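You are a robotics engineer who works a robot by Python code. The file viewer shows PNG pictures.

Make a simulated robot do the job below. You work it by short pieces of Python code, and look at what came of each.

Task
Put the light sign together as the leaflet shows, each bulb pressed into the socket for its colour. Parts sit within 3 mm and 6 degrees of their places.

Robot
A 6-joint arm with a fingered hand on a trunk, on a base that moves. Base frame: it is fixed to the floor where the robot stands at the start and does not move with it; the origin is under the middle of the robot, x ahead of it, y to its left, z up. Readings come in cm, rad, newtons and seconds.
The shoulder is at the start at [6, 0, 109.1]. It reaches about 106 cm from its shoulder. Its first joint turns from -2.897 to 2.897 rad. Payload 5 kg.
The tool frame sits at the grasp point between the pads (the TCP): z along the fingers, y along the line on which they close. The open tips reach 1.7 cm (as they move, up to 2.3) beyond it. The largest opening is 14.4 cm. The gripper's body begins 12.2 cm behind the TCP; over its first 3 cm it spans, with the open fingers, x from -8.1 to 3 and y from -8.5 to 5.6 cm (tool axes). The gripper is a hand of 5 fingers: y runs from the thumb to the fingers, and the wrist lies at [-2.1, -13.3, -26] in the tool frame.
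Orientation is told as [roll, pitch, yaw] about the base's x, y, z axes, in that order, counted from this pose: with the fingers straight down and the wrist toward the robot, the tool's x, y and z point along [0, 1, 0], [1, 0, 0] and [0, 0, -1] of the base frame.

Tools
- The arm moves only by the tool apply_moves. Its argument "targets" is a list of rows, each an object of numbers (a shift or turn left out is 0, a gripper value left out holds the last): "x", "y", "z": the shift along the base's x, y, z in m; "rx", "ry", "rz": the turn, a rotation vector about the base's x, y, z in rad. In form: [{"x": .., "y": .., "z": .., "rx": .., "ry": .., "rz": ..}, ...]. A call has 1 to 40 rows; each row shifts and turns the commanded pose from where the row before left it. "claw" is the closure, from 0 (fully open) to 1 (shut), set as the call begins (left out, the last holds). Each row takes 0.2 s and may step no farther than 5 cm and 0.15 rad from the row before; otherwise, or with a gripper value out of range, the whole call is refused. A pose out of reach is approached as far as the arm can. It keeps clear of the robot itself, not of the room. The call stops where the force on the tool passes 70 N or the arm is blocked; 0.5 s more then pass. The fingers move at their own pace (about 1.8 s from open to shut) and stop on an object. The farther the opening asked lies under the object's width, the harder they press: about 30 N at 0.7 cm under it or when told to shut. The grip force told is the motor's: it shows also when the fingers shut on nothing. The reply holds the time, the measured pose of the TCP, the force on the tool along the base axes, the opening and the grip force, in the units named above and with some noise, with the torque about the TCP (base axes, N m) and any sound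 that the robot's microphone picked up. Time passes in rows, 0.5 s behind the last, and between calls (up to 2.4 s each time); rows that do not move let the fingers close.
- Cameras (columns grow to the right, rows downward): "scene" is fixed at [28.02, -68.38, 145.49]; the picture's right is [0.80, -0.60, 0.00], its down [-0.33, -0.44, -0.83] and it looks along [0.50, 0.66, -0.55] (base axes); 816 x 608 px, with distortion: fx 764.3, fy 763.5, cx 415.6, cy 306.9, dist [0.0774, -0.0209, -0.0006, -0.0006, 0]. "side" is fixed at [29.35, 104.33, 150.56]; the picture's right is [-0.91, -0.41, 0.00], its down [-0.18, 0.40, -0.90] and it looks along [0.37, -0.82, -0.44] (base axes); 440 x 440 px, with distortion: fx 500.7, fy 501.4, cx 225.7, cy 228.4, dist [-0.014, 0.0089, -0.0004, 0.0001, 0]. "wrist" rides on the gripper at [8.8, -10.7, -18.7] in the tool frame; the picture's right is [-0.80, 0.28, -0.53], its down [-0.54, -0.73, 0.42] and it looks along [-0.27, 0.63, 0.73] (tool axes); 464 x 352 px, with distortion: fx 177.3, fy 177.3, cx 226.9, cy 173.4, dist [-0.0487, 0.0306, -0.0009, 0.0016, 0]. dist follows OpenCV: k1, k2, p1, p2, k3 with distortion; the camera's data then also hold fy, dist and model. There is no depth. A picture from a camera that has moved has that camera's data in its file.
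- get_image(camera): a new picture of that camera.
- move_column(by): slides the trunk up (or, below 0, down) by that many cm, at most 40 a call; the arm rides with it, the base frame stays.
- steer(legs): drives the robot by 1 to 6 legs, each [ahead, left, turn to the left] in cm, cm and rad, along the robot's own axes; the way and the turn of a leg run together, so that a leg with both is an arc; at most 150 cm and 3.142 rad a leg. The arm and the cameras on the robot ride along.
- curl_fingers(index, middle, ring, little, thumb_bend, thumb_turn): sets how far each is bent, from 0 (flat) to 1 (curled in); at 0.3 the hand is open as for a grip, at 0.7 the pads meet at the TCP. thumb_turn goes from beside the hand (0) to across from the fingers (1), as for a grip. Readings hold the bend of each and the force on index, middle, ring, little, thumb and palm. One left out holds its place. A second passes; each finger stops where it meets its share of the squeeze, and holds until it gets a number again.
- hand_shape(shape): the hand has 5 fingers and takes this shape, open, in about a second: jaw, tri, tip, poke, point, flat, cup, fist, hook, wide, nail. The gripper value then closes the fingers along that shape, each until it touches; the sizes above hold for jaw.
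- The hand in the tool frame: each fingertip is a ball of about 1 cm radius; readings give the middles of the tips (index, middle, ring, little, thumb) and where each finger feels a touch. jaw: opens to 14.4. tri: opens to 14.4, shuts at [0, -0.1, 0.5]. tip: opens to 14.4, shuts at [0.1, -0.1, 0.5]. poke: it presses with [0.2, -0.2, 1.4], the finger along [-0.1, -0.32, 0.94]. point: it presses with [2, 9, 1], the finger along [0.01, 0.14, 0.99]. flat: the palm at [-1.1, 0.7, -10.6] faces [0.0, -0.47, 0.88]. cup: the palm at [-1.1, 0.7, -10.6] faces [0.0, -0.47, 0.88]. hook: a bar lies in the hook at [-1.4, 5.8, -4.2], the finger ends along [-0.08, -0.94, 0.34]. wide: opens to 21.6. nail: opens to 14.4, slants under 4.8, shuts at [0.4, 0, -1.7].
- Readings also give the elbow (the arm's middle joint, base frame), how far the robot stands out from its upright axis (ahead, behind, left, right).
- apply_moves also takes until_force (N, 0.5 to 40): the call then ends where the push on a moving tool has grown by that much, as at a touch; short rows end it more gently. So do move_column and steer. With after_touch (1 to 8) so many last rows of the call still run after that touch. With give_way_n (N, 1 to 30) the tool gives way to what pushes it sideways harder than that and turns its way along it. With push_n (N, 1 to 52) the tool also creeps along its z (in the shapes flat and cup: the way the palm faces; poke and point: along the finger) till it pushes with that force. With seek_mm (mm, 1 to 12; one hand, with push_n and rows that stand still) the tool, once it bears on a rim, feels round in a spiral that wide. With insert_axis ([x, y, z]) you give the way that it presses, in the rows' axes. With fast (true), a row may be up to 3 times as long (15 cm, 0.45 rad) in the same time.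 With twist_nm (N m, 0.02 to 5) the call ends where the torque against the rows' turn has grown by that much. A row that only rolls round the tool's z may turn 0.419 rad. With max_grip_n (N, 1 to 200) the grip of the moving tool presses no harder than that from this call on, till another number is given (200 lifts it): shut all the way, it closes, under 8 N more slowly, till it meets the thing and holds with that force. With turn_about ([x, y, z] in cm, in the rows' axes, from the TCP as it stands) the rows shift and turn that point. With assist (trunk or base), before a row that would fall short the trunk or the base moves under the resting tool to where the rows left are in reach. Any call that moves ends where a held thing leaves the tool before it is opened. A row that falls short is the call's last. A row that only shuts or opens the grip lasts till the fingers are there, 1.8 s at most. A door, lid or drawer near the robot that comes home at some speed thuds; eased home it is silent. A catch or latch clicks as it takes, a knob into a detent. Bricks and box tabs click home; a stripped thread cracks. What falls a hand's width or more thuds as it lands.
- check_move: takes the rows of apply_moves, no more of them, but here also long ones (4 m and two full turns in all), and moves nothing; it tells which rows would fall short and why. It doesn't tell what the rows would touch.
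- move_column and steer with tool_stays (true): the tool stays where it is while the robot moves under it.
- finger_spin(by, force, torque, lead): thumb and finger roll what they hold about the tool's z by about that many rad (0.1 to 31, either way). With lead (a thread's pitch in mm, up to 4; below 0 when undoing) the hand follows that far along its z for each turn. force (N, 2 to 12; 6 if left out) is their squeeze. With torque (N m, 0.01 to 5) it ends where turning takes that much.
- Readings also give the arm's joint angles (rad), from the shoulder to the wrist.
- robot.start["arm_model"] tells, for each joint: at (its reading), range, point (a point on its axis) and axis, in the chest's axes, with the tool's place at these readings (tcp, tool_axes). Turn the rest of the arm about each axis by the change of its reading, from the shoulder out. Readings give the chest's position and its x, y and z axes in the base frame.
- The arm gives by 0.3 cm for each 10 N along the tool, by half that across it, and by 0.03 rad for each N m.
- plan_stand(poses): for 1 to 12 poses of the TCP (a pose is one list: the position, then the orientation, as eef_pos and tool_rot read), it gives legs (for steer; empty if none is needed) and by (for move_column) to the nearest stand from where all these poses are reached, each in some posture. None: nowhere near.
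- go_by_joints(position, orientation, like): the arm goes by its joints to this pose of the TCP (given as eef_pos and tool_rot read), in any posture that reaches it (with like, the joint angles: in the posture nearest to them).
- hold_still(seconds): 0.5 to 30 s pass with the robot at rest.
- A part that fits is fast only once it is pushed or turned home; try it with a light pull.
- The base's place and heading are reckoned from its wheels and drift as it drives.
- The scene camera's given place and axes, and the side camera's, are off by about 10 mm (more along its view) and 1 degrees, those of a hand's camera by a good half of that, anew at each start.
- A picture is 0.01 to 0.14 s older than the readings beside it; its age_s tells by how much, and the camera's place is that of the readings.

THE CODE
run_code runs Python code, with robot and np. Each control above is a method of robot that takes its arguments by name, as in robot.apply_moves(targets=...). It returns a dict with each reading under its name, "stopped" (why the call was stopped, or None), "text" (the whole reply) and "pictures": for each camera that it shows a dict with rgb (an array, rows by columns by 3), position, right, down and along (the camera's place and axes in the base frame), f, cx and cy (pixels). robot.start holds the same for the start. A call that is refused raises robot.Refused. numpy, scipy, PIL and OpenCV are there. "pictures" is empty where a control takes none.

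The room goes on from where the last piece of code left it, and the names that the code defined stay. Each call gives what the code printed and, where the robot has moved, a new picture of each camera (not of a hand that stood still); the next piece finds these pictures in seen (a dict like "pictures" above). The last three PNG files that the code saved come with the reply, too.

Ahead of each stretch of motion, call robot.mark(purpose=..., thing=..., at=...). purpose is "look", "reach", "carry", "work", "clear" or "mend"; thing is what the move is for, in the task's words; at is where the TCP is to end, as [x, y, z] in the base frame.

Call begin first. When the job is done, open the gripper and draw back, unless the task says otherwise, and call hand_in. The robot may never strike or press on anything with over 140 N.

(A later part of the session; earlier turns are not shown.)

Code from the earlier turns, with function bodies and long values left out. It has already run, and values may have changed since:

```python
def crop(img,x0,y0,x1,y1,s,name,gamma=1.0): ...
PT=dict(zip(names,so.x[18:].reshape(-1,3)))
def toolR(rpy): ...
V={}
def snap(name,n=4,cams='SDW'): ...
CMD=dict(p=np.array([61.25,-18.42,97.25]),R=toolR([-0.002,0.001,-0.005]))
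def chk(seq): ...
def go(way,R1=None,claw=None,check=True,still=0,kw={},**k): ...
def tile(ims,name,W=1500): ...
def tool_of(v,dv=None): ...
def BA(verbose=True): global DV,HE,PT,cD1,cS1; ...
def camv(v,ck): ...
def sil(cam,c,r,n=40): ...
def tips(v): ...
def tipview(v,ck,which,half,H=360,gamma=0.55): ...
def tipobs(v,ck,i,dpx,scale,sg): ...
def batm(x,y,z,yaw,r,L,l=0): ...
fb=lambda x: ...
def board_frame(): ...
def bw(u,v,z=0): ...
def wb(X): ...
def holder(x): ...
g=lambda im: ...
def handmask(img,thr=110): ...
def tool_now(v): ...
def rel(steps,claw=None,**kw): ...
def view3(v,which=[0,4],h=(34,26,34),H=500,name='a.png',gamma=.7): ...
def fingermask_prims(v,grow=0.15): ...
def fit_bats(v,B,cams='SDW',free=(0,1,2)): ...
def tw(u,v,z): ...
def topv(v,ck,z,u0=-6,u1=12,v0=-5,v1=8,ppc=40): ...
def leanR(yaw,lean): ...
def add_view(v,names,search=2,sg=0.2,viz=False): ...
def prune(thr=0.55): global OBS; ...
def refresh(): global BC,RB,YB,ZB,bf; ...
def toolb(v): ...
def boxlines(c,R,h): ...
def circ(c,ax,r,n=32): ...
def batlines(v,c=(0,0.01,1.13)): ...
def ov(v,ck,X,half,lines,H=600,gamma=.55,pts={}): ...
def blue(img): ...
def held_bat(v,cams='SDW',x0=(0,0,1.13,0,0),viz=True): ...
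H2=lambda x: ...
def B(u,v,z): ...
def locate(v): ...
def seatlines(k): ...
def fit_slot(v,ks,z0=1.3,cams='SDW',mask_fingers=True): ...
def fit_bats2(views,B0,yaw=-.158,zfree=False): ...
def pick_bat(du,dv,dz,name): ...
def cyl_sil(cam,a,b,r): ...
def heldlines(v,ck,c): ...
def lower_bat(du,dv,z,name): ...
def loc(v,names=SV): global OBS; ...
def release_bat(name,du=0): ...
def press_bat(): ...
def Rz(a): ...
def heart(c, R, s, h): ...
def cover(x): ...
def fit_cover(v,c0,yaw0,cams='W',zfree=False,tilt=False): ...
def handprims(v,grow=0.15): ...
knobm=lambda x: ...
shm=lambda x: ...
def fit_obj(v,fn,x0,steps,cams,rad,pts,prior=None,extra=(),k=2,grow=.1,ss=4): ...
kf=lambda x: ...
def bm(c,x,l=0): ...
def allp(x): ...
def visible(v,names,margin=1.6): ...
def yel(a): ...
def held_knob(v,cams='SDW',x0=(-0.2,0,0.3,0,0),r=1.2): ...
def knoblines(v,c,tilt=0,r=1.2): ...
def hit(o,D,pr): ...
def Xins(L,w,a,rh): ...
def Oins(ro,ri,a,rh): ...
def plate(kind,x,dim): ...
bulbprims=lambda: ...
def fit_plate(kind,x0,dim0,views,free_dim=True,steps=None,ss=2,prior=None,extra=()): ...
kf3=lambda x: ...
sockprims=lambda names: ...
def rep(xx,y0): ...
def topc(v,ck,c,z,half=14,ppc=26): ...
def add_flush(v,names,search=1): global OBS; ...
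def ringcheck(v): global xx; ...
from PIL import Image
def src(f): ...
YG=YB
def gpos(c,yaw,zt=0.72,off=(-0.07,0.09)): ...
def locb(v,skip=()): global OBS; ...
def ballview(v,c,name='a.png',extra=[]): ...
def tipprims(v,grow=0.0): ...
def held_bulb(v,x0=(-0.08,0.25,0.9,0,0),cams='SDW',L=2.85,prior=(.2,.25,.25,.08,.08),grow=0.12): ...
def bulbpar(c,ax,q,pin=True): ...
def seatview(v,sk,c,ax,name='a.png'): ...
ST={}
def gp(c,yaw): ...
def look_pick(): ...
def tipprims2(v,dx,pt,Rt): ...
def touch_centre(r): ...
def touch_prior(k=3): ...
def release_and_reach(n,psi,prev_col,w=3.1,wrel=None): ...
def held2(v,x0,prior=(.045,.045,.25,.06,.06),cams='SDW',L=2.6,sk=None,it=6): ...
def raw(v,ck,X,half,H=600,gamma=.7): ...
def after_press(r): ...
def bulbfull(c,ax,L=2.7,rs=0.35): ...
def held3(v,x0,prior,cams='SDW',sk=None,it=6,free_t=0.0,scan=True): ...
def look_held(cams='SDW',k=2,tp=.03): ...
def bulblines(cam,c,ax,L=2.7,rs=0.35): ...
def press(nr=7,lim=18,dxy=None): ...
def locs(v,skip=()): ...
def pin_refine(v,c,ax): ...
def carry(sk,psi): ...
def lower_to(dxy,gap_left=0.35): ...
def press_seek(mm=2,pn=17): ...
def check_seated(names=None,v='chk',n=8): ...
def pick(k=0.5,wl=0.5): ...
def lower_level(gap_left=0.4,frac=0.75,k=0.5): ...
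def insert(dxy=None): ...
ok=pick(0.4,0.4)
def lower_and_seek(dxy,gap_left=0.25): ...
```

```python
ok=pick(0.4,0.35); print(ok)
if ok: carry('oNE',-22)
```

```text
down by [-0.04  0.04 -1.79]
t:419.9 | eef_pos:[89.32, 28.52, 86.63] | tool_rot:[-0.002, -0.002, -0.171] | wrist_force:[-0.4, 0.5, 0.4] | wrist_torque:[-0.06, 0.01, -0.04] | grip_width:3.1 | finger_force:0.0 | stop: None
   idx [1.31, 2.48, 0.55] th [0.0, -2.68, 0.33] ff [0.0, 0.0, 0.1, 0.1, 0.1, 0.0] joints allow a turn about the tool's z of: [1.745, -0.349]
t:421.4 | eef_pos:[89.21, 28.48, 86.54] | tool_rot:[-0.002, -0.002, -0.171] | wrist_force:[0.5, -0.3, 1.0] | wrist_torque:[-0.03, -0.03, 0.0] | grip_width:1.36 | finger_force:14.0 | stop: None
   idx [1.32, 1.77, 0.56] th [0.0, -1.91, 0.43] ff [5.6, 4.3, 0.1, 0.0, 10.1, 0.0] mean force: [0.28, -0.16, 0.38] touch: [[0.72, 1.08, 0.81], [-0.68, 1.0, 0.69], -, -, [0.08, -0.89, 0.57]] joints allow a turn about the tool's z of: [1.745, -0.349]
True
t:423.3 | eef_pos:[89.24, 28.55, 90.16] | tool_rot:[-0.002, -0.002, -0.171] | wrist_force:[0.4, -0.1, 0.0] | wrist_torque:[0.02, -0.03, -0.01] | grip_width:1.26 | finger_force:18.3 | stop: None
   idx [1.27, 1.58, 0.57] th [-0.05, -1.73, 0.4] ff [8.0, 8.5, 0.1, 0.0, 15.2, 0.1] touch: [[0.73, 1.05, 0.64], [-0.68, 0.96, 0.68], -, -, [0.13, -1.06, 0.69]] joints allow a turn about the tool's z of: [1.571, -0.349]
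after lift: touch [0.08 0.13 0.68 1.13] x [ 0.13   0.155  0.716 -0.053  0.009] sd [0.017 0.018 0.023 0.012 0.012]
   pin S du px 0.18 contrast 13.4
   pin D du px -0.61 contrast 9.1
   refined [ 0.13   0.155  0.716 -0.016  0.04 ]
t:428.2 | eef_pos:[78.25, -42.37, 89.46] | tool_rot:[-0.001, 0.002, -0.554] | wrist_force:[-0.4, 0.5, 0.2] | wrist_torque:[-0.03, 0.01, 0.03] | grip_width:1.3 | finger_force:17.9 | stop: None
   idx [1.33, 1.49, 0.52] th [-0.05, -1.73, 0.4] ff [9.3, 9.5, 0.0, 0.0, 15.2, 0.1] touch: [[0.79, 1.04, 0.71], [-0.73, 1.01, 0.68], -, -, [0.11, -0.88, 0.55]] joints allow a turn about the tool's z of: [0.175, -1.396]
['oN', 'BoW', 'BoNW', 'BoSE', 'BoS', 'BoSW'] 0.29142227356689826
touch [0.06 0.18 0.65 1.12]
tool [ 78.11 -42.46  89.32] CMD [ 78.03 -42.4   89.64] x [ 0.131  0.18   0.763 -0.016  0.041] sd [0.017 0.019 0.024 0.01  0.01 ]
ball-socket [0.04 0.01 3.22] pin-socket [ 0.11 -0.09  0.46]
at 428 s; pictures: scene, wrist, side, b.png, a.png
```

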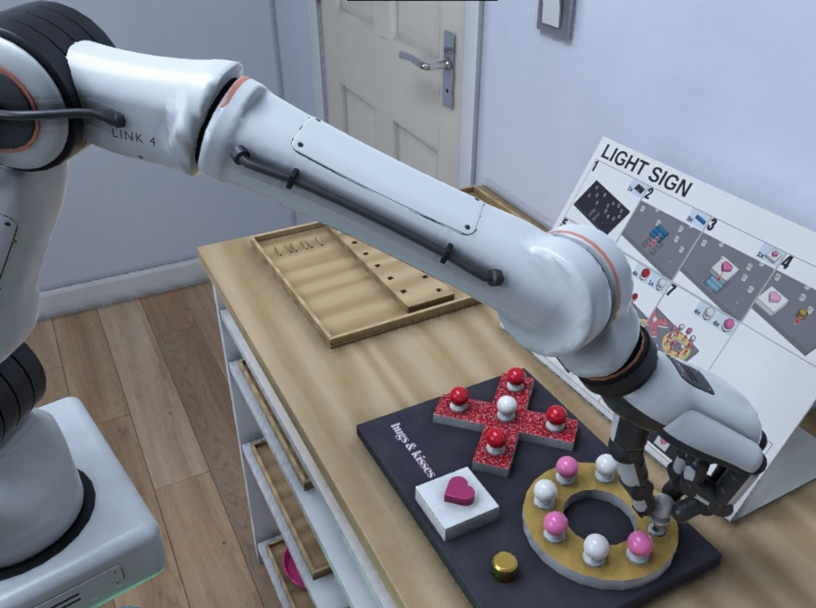

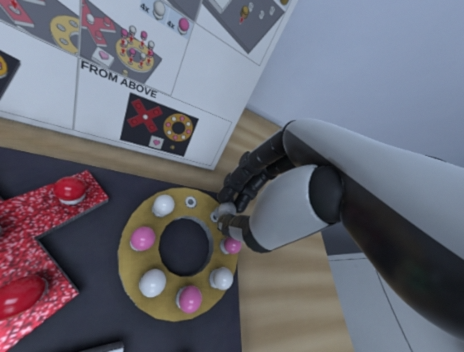

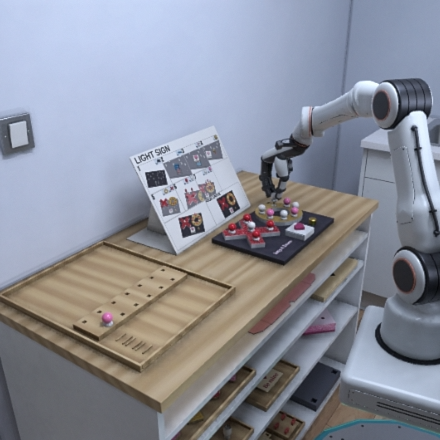

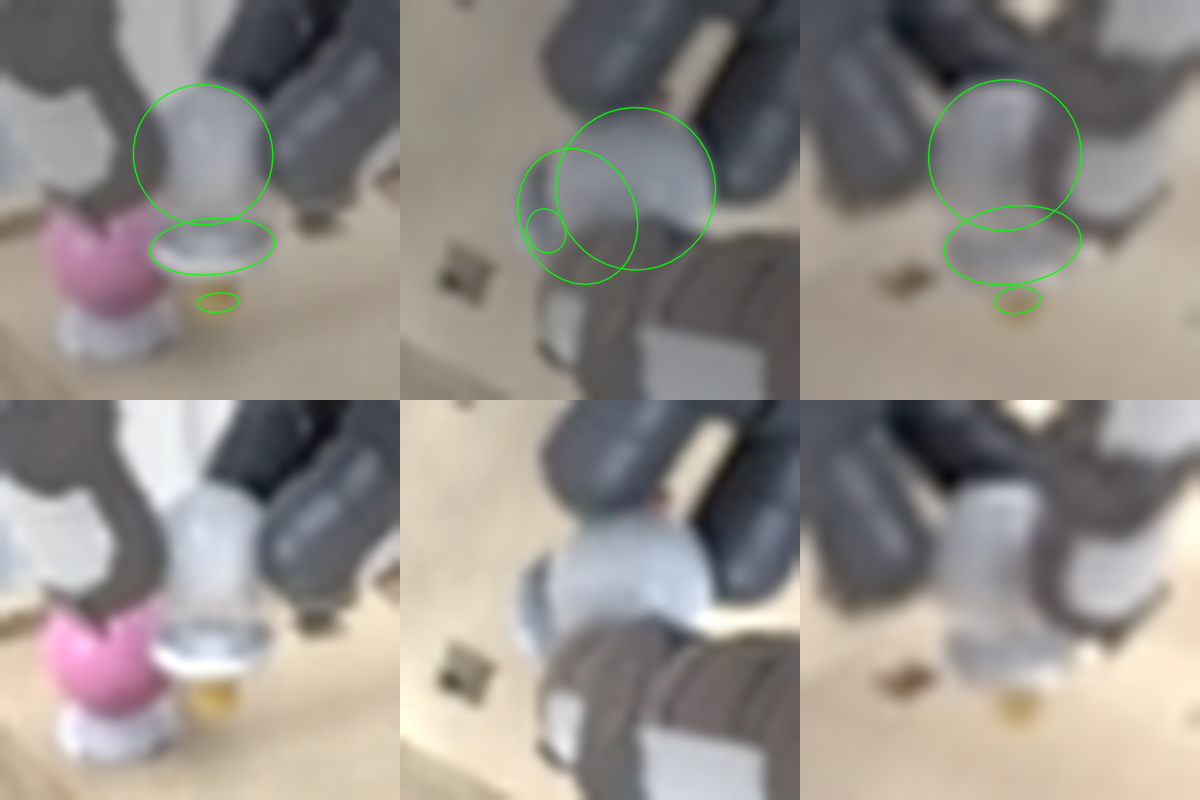

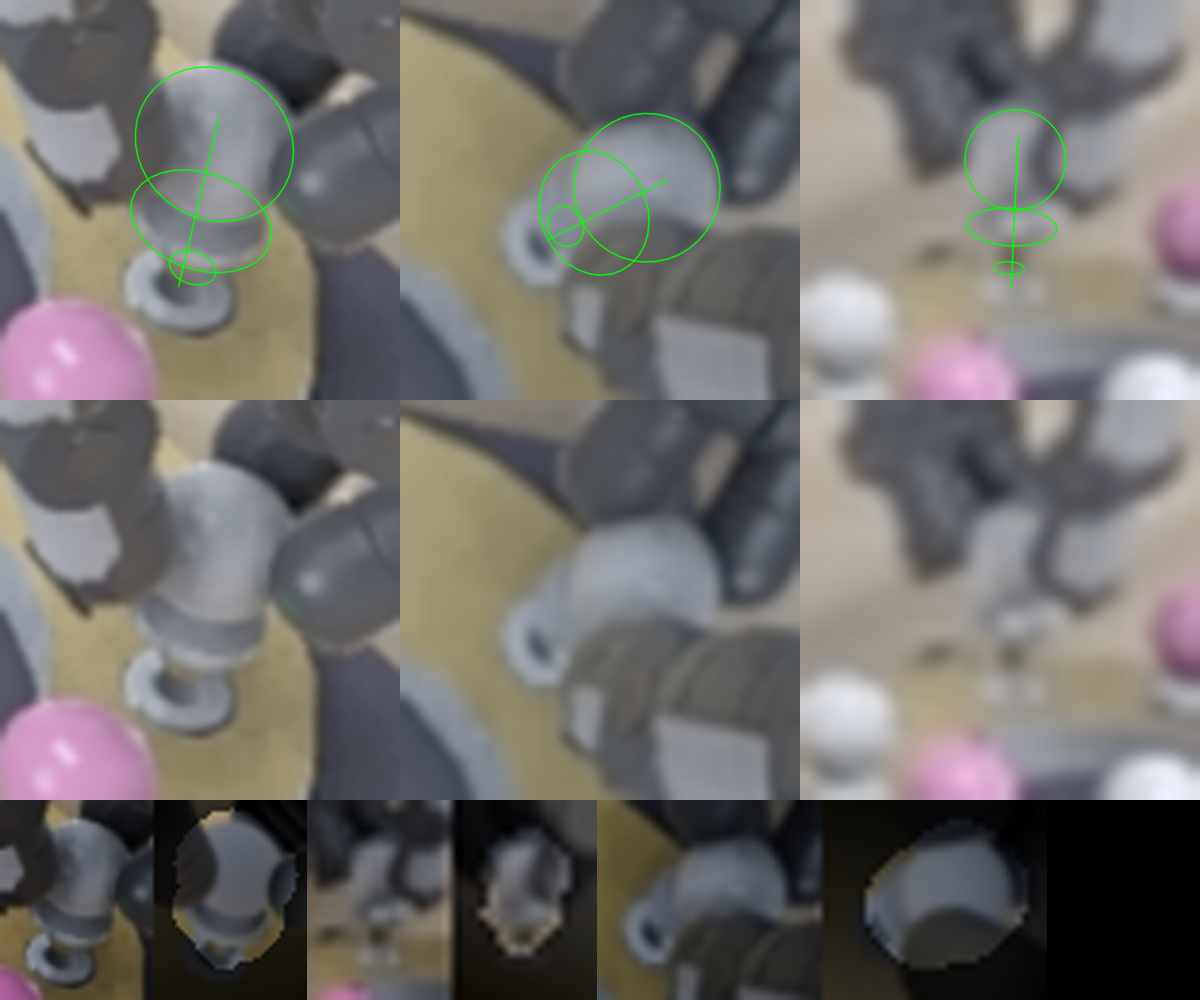

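```python
lower_and_seek(np.array([-0.04,0.05]),0.2)
```

```text
t:429.0 | eef_pos:[78.02, -42.43, 89.28] | tool_rot:[0.001, 0.004, -0.554] | wrist_force:[0.0, -0.4, 0.4] | wrist_torque:[0.0, -0.01, 0.0] | grip_width:1.3 | finger_force:17.7 | stop: None
   idx [1.33, 1.49, 0.52] th [-0.05, -1.73, 0.4] ff [9.1, 9.5, 0.0, 0.0, 15.2, 0.0] touch: [[0.8, 1.0, 0.76], [-0.72, 1.01, 0.7], -, -, [0.13, -0.94, 0.62]] joints allow a turn about the tool's z of: [0.175, -1.571]
t:434.1 | eef_pos:[78.03, -42.44, 88.12] | tool_rot:[0.007, -0.006, -0.554] | wrist_force:[-1.3, 2.2, 3.0] | wrist_torque:[0.01, 0.03, 0.02] | grip_width:1.18 | finger_force:23.1 | stop: stopped in row 2: it sank and bears again, or is held from two sides; the commanded pose is now the measured one
   idx [1.22, 1.52, 0.49] th [-0.12, -1.75, 0.4] ff [12.6, 12.3, 0.0, 0.1, 22.3, 0.0] mean force: [-0.07, 0.17, 6.01] touch: [[0.76, 0.95, 0.72], [-0.82, 0.96, 0.72], -, -, [0.08, -0.89, 0.62]] joints allow a turn about the tool's z of: [0.0, -1.571] the tool went since the first touch: [-0.01, 0.02, -0.55] heard: snap stopped in row 2: it sank and bears again, or is held from two sides; the commanded pose is now the measured one
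TCP over socket 2.43 ball (touch) [-0.03 -0.15  1.63]
SNAP
at 434 s; pictures: scene, wrist, side, a.png
```

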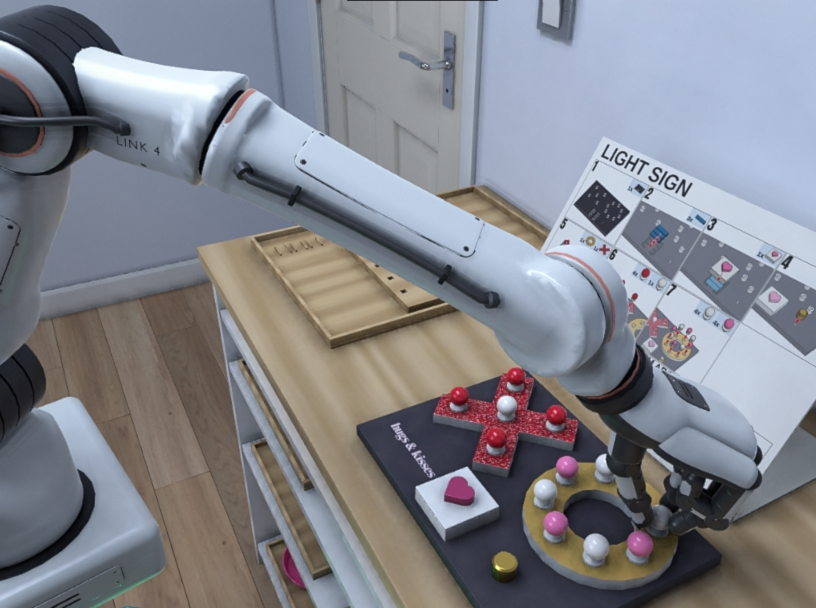

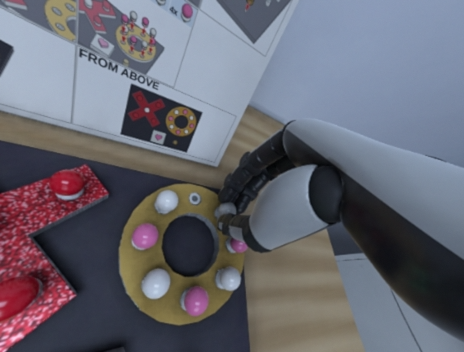

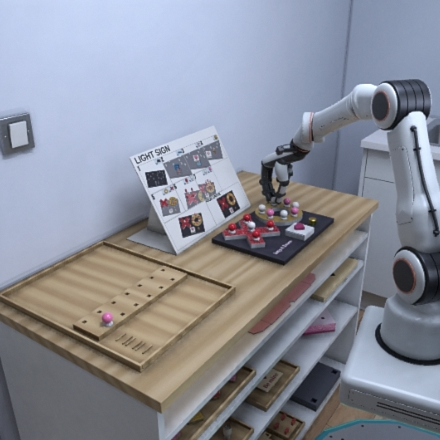

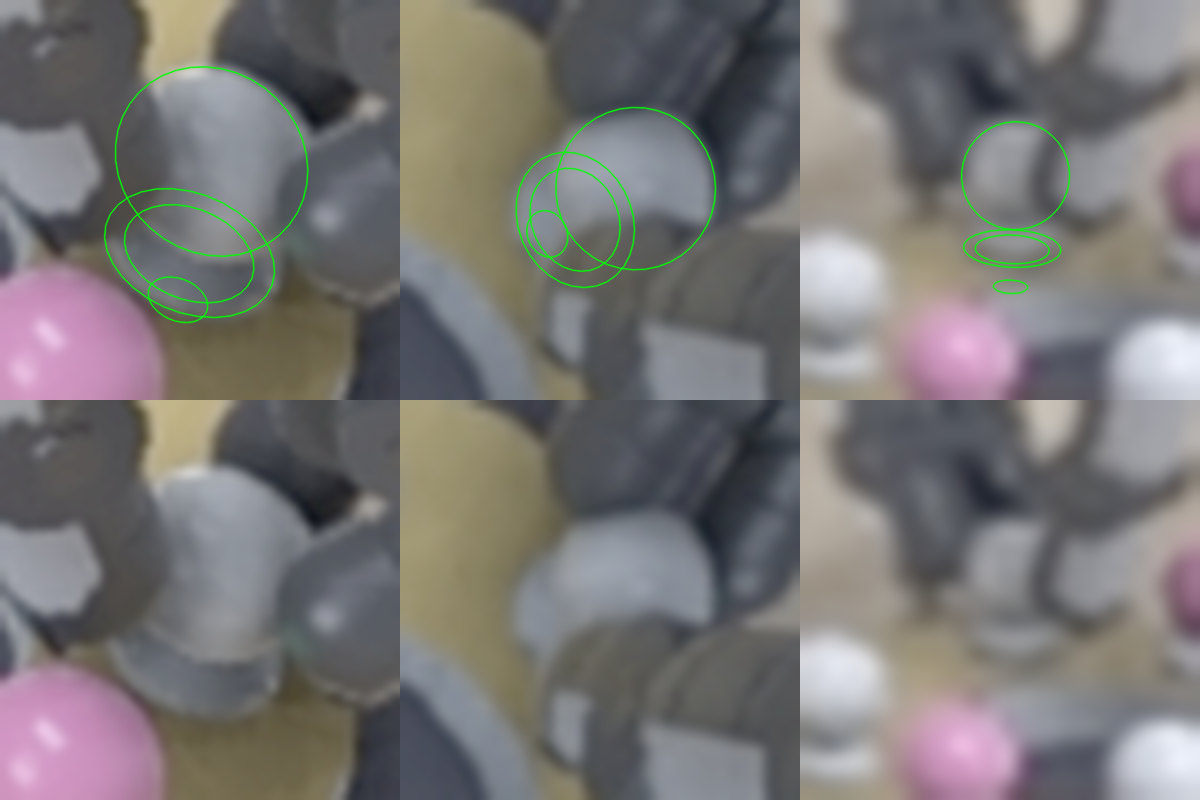

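```python
release_and_reach('f0',0,'white')
check_seated(['oNE','oE'])
```

```text
t:435.3 | eef_pos:[78.21, -42.36, 90.63] | tool_rot:[0.007, -0.006, -0.554] | wrist_force:[-0.5, -0.6, 0.0] | wrist_torque:[0.01, 0.01, 0.0] | grip_width:3.02 | finger_force:0.1 | stop: None
   idx [1.32, 2.52, 0.48] th [0.0, -2.65, 0.41] ff [0.0, 0.0, 0.1, 0.1, 0.1, 0.0] joints allow a turn about the tool's z of: [2.094, -1.396]
t:440.2 | eef_pos:[90.3, 32.96, 88.1] | tool_rot:[-0.002, -0.005, -0.171] | wrist_force:[-0.7, 1.4, 0.4] | wrist_torque:[-0.01, -0.01, -0.02] | grip_width:3.18 | finger_force:0.1 | stop: None
   idx [1.32, 2.52, 0.48] th [0.0, -2.65, 0.41] ff [0.0, 0.0, 0.0, 0.1, 0.0, 0.1] joints allow a turn about the tool's z of: [1.396, -0.349]
no locate operands could not be broadcast together with shapes (1,0) (3,) 
bulb [90.25 33.02 85.71] vs map [-0.11  0.03  0.01] sd [0.017 0.019] tool [90.33 33.12 88.18] [-0.001 -0.    -0.171] move [-0.32 -0.01 -1.63]
oNE white off seat [ 0.05  0.01 -0.07] sd [0.02 0.01 0.02] height only [-0.01]
oE pink off seat [ 0.05  0.04 -0.06] sd [0.02 0.01 0.02] height only [0.]
at 440 s; pictures: scene, wrist, side, a.png, b.png
```

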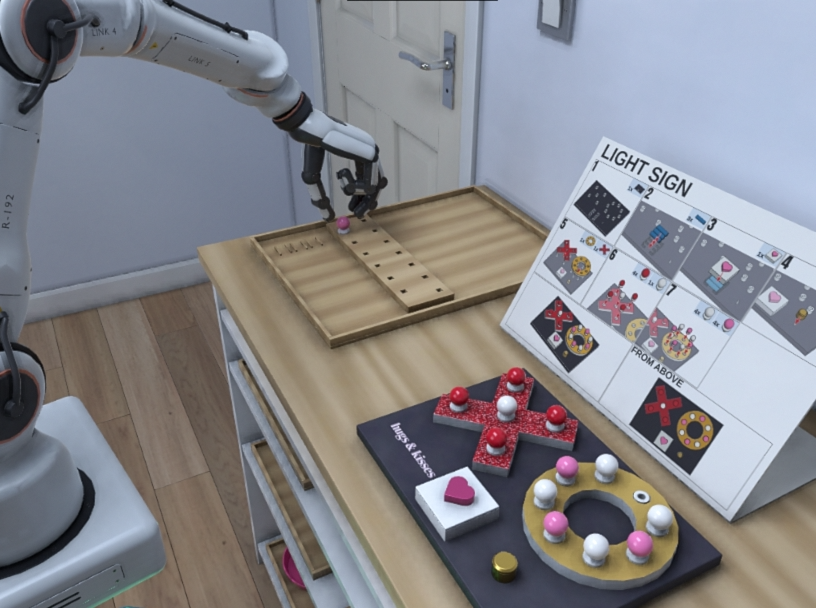

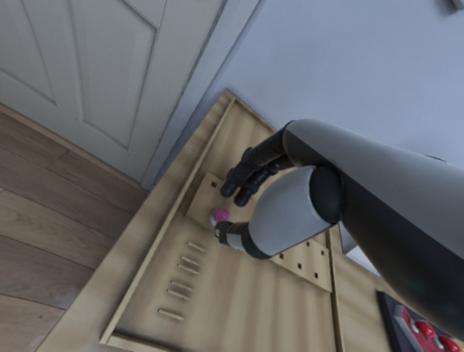

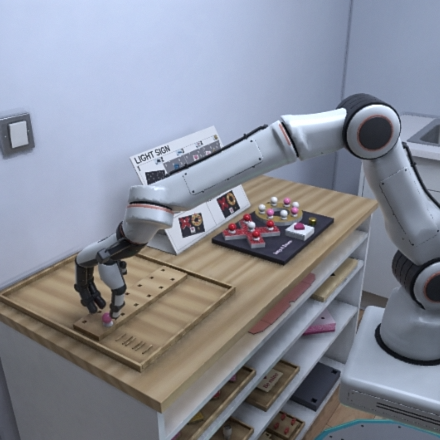

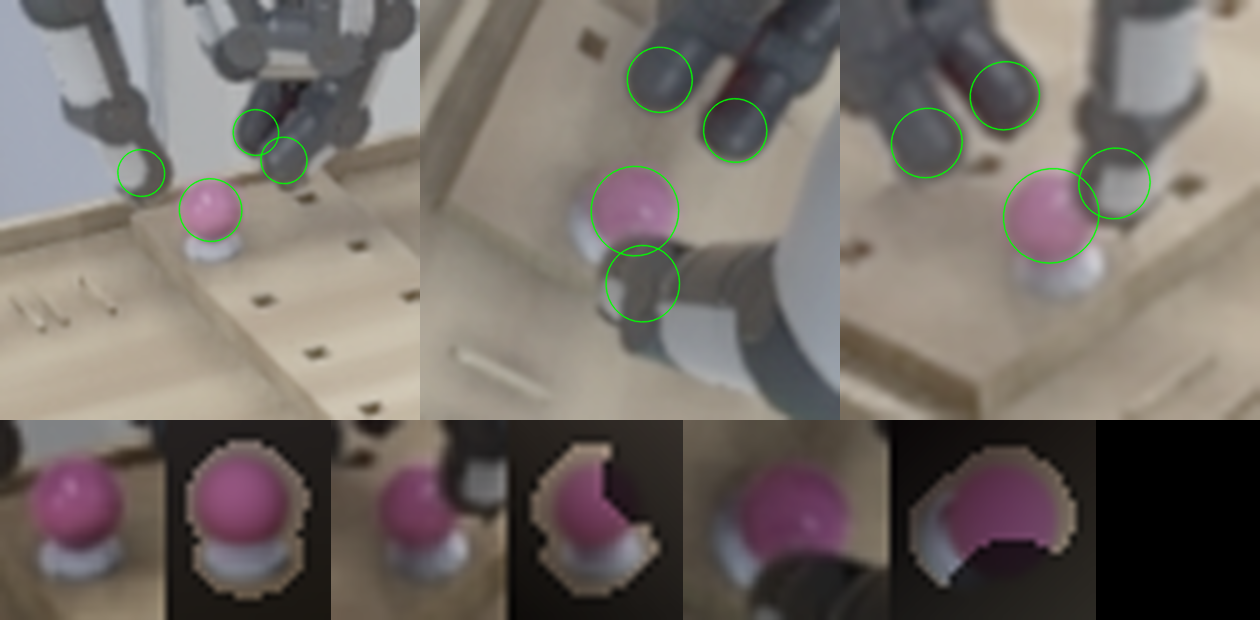

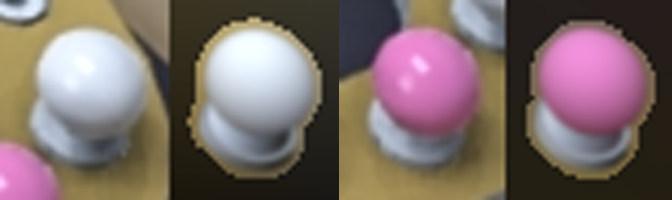

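```python
ok=pick(0.4,0.5); print(ok)
if ok: carry('oN',-10)
```

```text
down by [-0.18  0.04 -1.77]
t:441.4 | eef_pos:[90.02, 33.04, 86.27] | tool_rot:[-0.002, -0.003, -0.171] | wrist_force:[-0.1, 0.7, 0.5] | wrist_torque:[0.03, 0.02, -0.03] | grip_width:3.18 | finger_force:0.1 | stop: None
   idx [1.32, 2.52, 0.48] th [0.0, -2.65, 0.41] ff [0.0, 0.1, 0.1, 0.0, 0.0, 0.0] joints allow a turn about the tool's z of: [1.571, -0.349]
t:442.9 | eef_pos:[90.09, 33.16, 86.44] | tool_rot:[-0.002, -0.003, -0.171] | wrist_force:[-0.4, 0.5, 1.2] | wrist_torque:[0.01, 0.0, -0.04] | grip_width:1.49 | finger_force:12.6 | stop: None
   idx [1.29, 1.68, 0.55] th [0.01, -1.8, 0.43] ff [4.7, 4.8, 0.0, 0.0, 10.5, 0.0] mean force: [-0.14, -0.09, 0.57] touch: [[0.66, 1.12, 0.72], [-0.76, 1.07, 0.74], -, -, [0.05, -1.04, 0.62]] joints allow a turn about the tool's z of: [1.571, -0.349]
True
t:444.8 | eef_pos:[90.09, 32.92, 89.99] | tool_rot:[-0.002, -0.003, -0.171] | wrist_force:[0.1, -1.2, -0.3] | wrist_torque:[-0.01, -0.02, -0.02] | grip_width:1.59 | finger_force:12.3 | stop: None
   idx [1.22, 1.58, 0.44] th [0.01, -1.8, 0.43] ff [5.1, 5.6, 0.0, 0.0, 10.3, 0.0] touch: [[0.68, 1.1, 0.73], [-0.83, 1.03, 0.62], -, -, [-0.06, -0.91, 0.6]] joints allow a turn about the tool's z of: [1.396, -0.524]
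after lift: touch [-0.03  0.2   0.66  1.15] x [-0.02   0.232  0.565 -0.032  0.003] sd [0.022 0.025 0.031 0.015 0.012]
   pin S du px 0.25 contrast 6.6
   pin D du px -0.23 contrast 31.5
   refined [-0.02   0.232  0.565 -0.026  0.023]
t:449.1 | eef_pos:[80.29, -38.95, 89.14] | tool_rot:[0.001, 0.005, -0.341] | wrist_force:[0.5, 0.1, 0.6] | wrist_torque:[0.01, 0.0, 0.0] | grip_width:1.45 | finger_force:18.1 | stop: None
   idx [1.2, 1.55, 0.49] th [0.01, -1.8, 0.43] ff [7.9, 9.3, 0.0, 0.0, 14.0, 0.0] touch: [[0.69, 1.07, 0.7], [-0.77, 1.18, 0.76], -, -, [-0.08, -1.02, 0.63]] joints allow a turn about the tool's z of: [0.175, -1.396]
['BxNE', 'BoW', 'BoNW', 'BoSE', 'BoS', 'BoSW'] 0.25708569214114824
touch [-0.09  0.19  0.68  1.18]
tool [ 80.38 -39.04  89.04] CMD [ 80.34 -38.66  89.49] x [-0.049  0.153  0.586 -0.033  0.011] sd [0.019 0.021 0.026 0.01  0.011]
ball-socket [-0.1  -0.29  3.11] pin-socket [-0.12 -0.38  0.35]
at 449 s; pictures: scene, wrist, side, b.png, a.png
```

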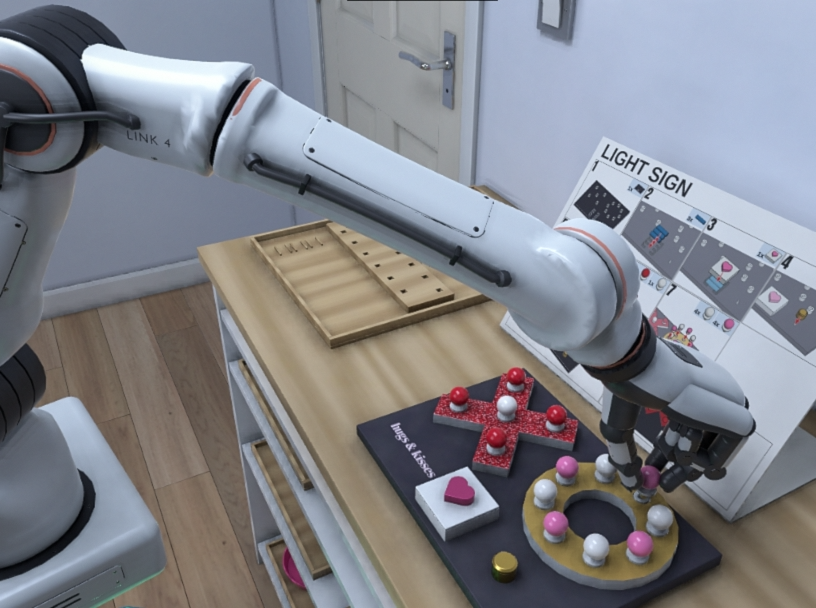

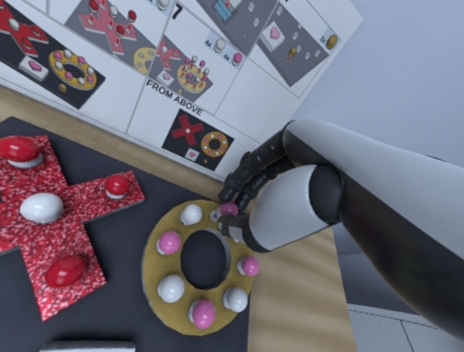

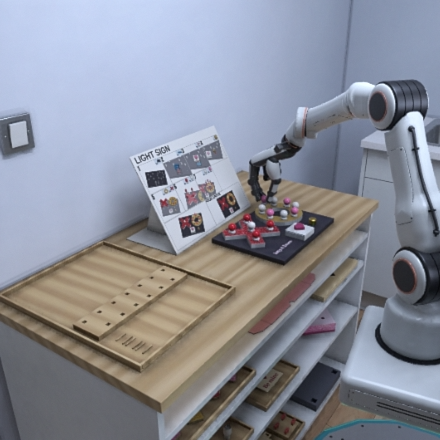

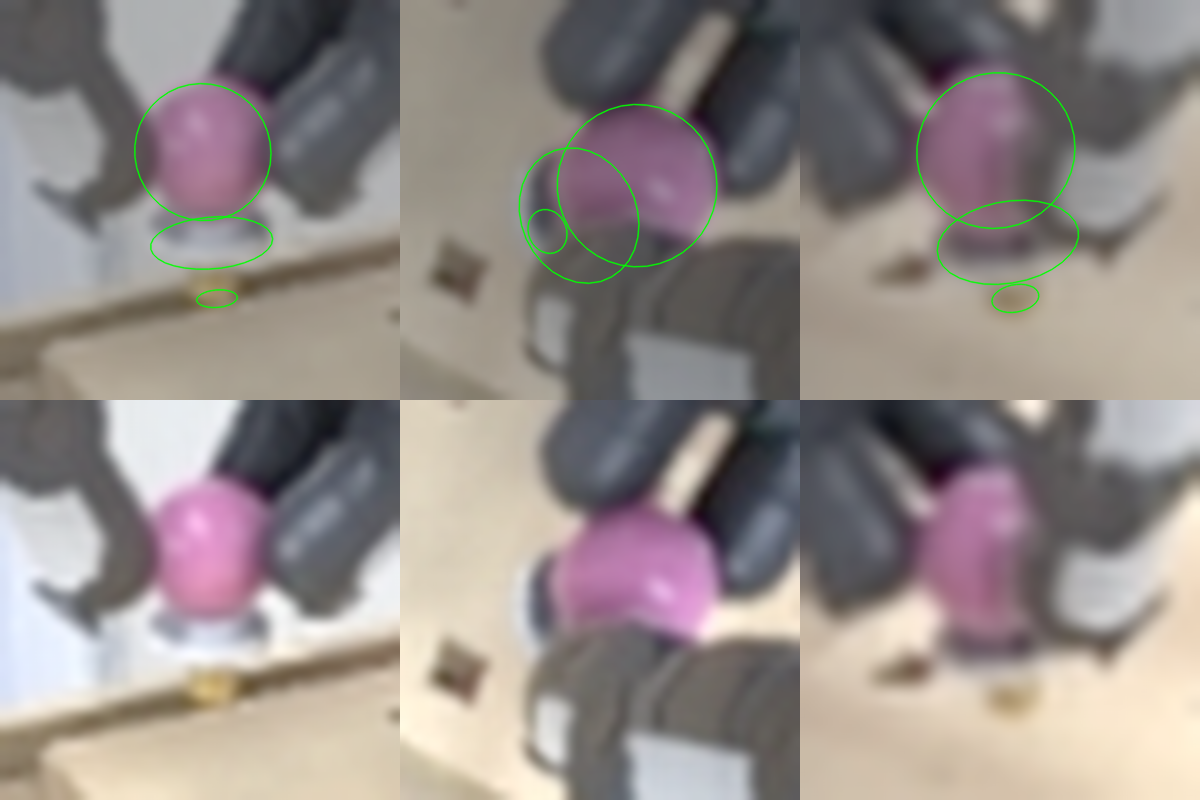

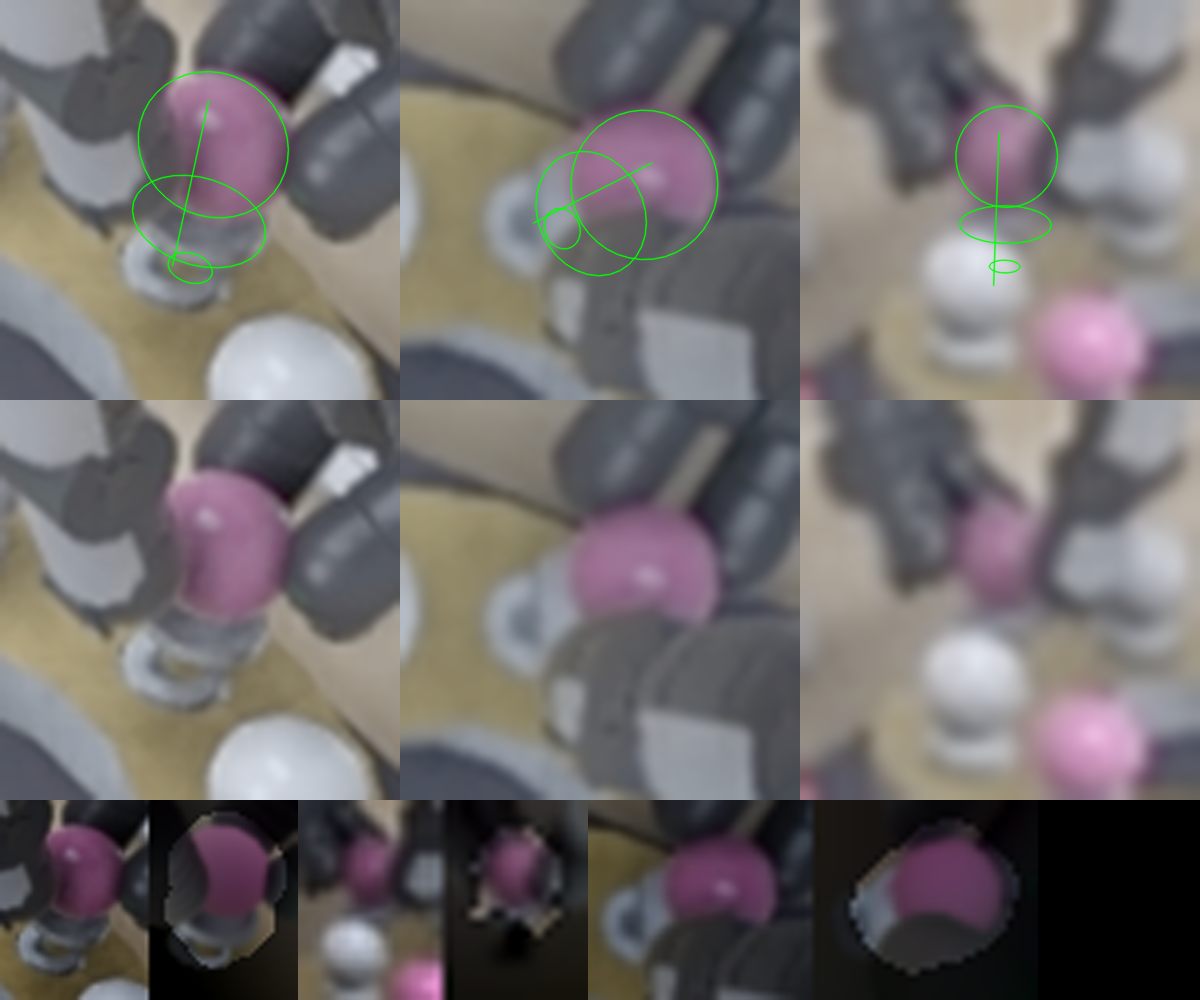

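```python
rel([[0.06,0.08,-0.12],[0.04,0.05,-0.13]],until_force=4.5)
v='m_oN'; snap(v,8); ST['v']=v; look_held(tp=.02)
```

```text
t:450.7 | eef_pos:[80.64, -38.6, 88.99] | tool_rot:[0.0, -0.001, -0.342] | wrist_force:[0.1, 0.1, 0.7] | wrist_torque:[0.03, 0.01, -0.03] | grip_width:1.45 | finger_force:18.5 | stop: None
   idx [1.2, 1.55, 0.49] th [0.01, -1.8, 0.43] ff [8.1, 9.4, 0.1, 0.1, 14.2, 0.1] touch: [[0.7, 1.06, 0.69], [-0.85, 1.05, 0.76], -, -, [-0.05, -1.01, 0.58]] joints allow a turn about the tool's z of: [0.175, -1.396]
['BxNE', 'BoW', 'BoNW', 'BoSE', 'BoS', 'BoSW'] 0.21198192382212025
touch [-0.08  0.17  0.68  1.18]
tool [ 80.53 -38.58  88.81] CMD [ 80.44 -38.53  89.24] x [-0.042  0.151  0.533 -0.027  0.018] sd [0.021 0.024 0.03  0.015 0.014]
ball-socket [0.08 0.16 2.93] pin-socket [0.1  0.06 0.17]
at 451 s; pictures: scene, wrist, side, a.png
```

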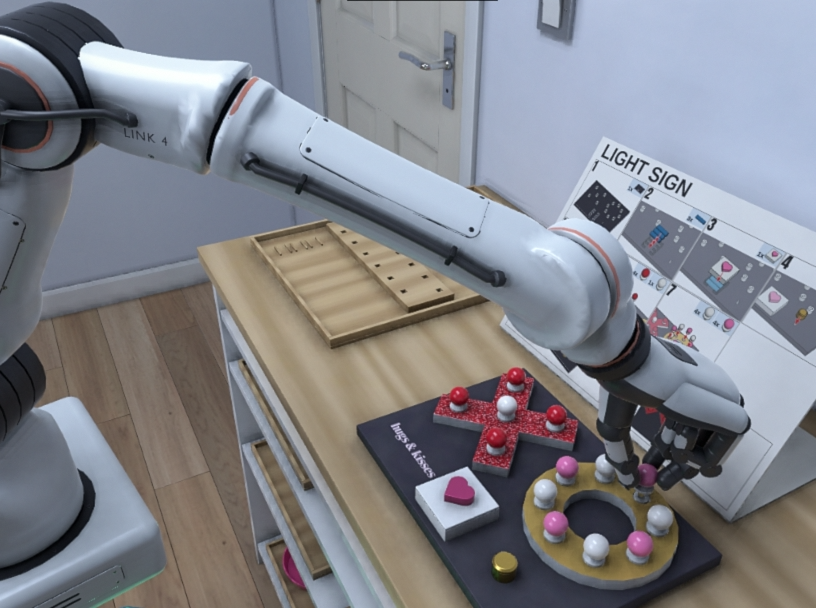

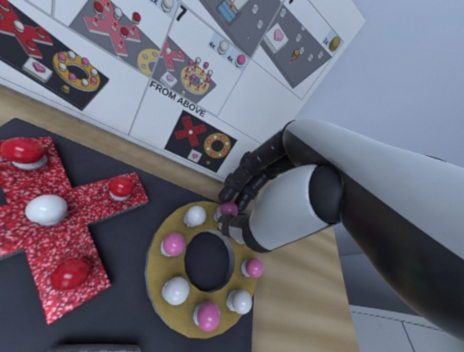

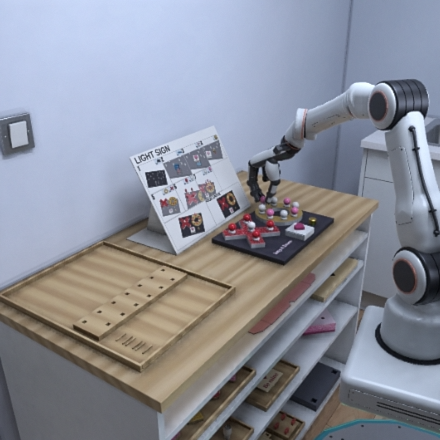

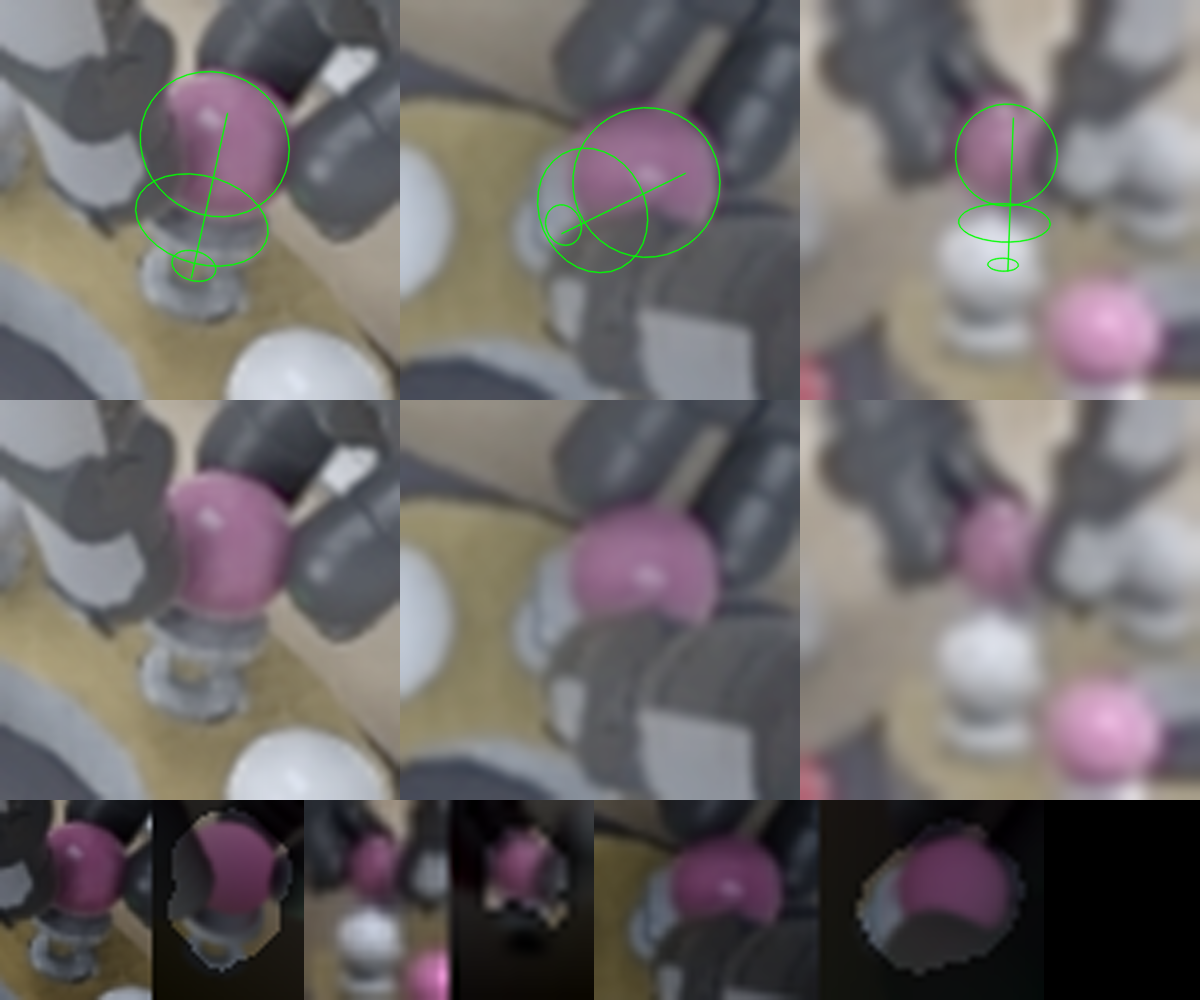

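```python
rel([[-0.05,-0.08,-0.08]],until_force=4.5)
press_seek(2,17)
```

```text
t:451.4 | eef_pos:[80.44, -38.76, 88.82] | tool_rot:[-0.002, -0.002, -0.342] | wrist_force:[0.4, -1.0, 0.3] | wrist_torque:[-0.02, -0.03, -0.04] | grip_width:1.44 | finger_force:17.6 | stop: None
   idx [1.2, 1.55, 0.49] th [0.01, -1.8, 0.43] ff [8.0, 10.3, 0.1, 0.1, 13.7, 0.0] touch: [[0.74, 1.07, 0.7], [-0.75, 1.13, 0.69], -, -, [-0.09, -0.95, 0.55]] joints allow a turn about the tool's z of: [0.175, -1.396]
t:455.9 | eef_pos:[80.58, -38.71, 87.72] | tool_rot:[-0.001, 0.013, -0.347] | wrist_force:[-2.4, 1.2, 3.5] | wrist_torque:[0.03, 0.0, 0.0] | grip_width:1.41 | finger_force:23.6 | stop: stopped in row 2: it sank and bears again, or is held from two sides; the commanded pose is now the measured one
   idx [1.35, 1.52, 0.51] th [0.03, -1.75, 0.41] ff [10.2, 11.5, 0.0, 0.1, 22.2, 0.1] mean force: [-1.08, -0.16, 6.22] touch: [[0.79, 1.0, 0.61], [-0.77, 1.1, 0.58], -, -, [-0.13, -0.95, 0.6]] joints allow a turn about the tool's z of: [0.175, -1.396] the tool went since the first touch: [0.0, -0.03, -0.56] heard: snap stopped in row 2: it sank and bears again, or is held from two sides; the commanded pose is now the measured one
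TCP over socket 2.31 ball (touch) [ 0.05 -0.01  1.67]
SNAP
at 456 s; pictures: scene, wrist, side, a.png
```

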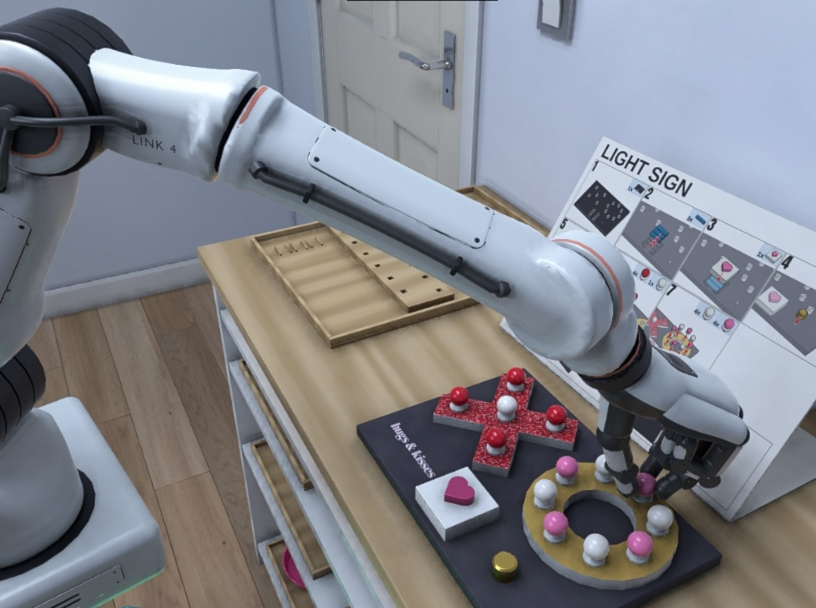

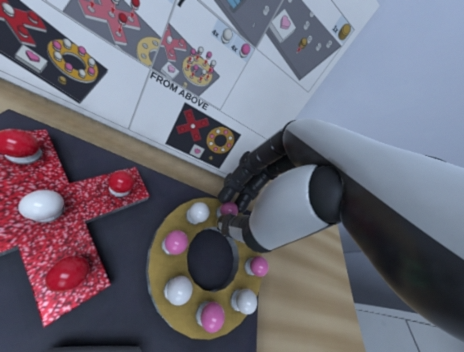

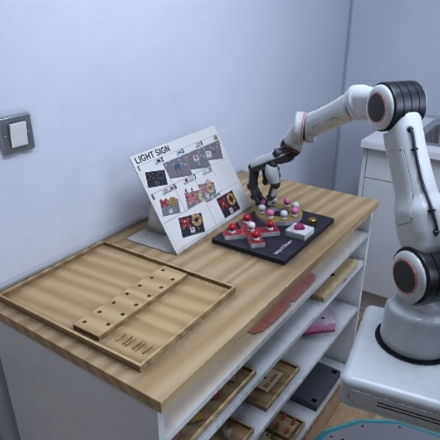

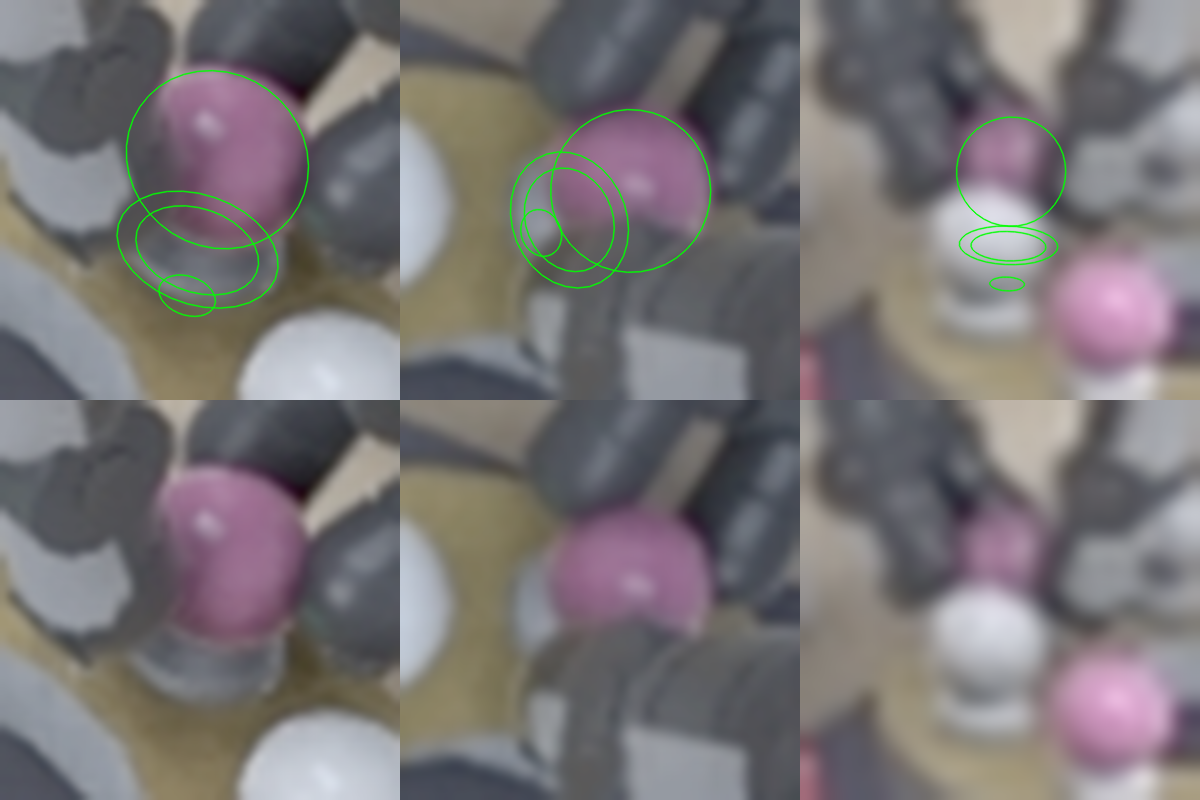

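```python
end=np.array([74.,-20.,104.])
print(chk([(CMD['p']+[0,0,4],-0.34),(end,YG)]))
robot.mark(purpose='clear',thing='pink bulb',at=[float(t) for t in end])
rel([[0,0,.4],[0,0,.4],[0,0,1.3],[0,0,2.2]],claw=1-3.1/14.4)
p1=CMD['p']
go([p1+[-0.8,1.5,3.5],end],toolR([0,0,YG]),claw=0.0,kw=dict(max_grip_n=200),still=2)
check_seated(v='fin',n=12)
snap('fin',12)
tile([np.clip(crop(V['fin']['S']['rgb'],345,345,735,608,3.2,None),0,255).astype(np.uint8)],'a.png',1400)
Image.fromarray(np.clip(V['fin']['W']['rgb'],0,255).astype(np.uint8)).resize((1392,1056),Image.LANCZOS).save('c.png')
```

```text
every row is in reach
t:457.1 | eef_pos:[80.57, -38.66, 92.0] | tool_rot:[-0.002, 0.013, -0.346] | wrist_force:[0.2, 0.4, -0.6] | wrist_torque:[-0.02, 0.02, 0.05] | grip_width:2.91 | finger_force:0.0 | stop: None
   idx [1.35, 2.54, 0.72] th [0.07, -2.74, 0.44] ff [0.0, 0.0, 0.1, 0.1, 0.1, 0.1] joints allow a turn about the tool's z of: [2.269, -1.222]
t:459.8 | eef_pos:[73.85, -20.1, 103.9] | tool_rot:[0.002, 0.006, -0.174] | wrist_force:[-0.5, 0.7, 0.1] | wrist_torque:[0.0, 0.0, 0.02] | grip_width:14.24 | finger_force:0.1 | stop: None
   idx [1.25, 8.09, 0.47] th [0.0, -8.23, 0.28] ff [0.0, 0.1, 0.0, 0.1, 0.0, 0.0] mean force: [0.34, 0.23, 0.27] joints allow a turn about the tool's z of: [2.618, -1.571]
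xNW red off seat [ 0.    0.   -0.01] sd [0.02 0.02 0.02] height only [0.]
xSW red off seat [-0.03 -0.03  0.03] sd [0.01 0.02 0.02] height only [0.]
xC white off seat [0.   0.01 0.01] sd [0.01 0.01 0.01] height only [0.02]
xNE red off seat [-0.05 -0.04  0.08] sd [0.02 0.02 0.03] height only [0.02]
xSE red off seat [ 0.05  0.07 -0.05] sd [0.02 0.02 0.02] height only [0.03]
oW pink off seat [-0.02 -0.05  0.1 ] sd [0.02 0.02 0.03] height only [0.04]
oNW white off seat [0.07 0.   0.  ] sd [0.03 0.02 0.03] height only [0.04]
oN pink off seat [-0.02 -0.02  0.05] sd [0.03 0.02 0.03] height only [0.03]
oNE white off seat [ 0.03 -0.   -0.04] sd [0.02 0.01 0.02] height only [-0.03]
oE pink off seat [ 0.01  0.01 -0.01] sd [0.02 0.01 0.03] height only [0.03]
oSE white off seat [ 0.03 -0.05  0.06] sd [0.02 0.01 0.03] height only [0.03]
oS pink off seat [-0.08 -0.04  0.1 ] sd [0.02 0.01 0.02] height only [0.]
oSW white off seat [-0.01  0.01  0.  ] sd [0.01 0.01 0.02] height only [0.]
at 460 s; pictures: scene, wrist, side, b.png, a.png, c.png
```

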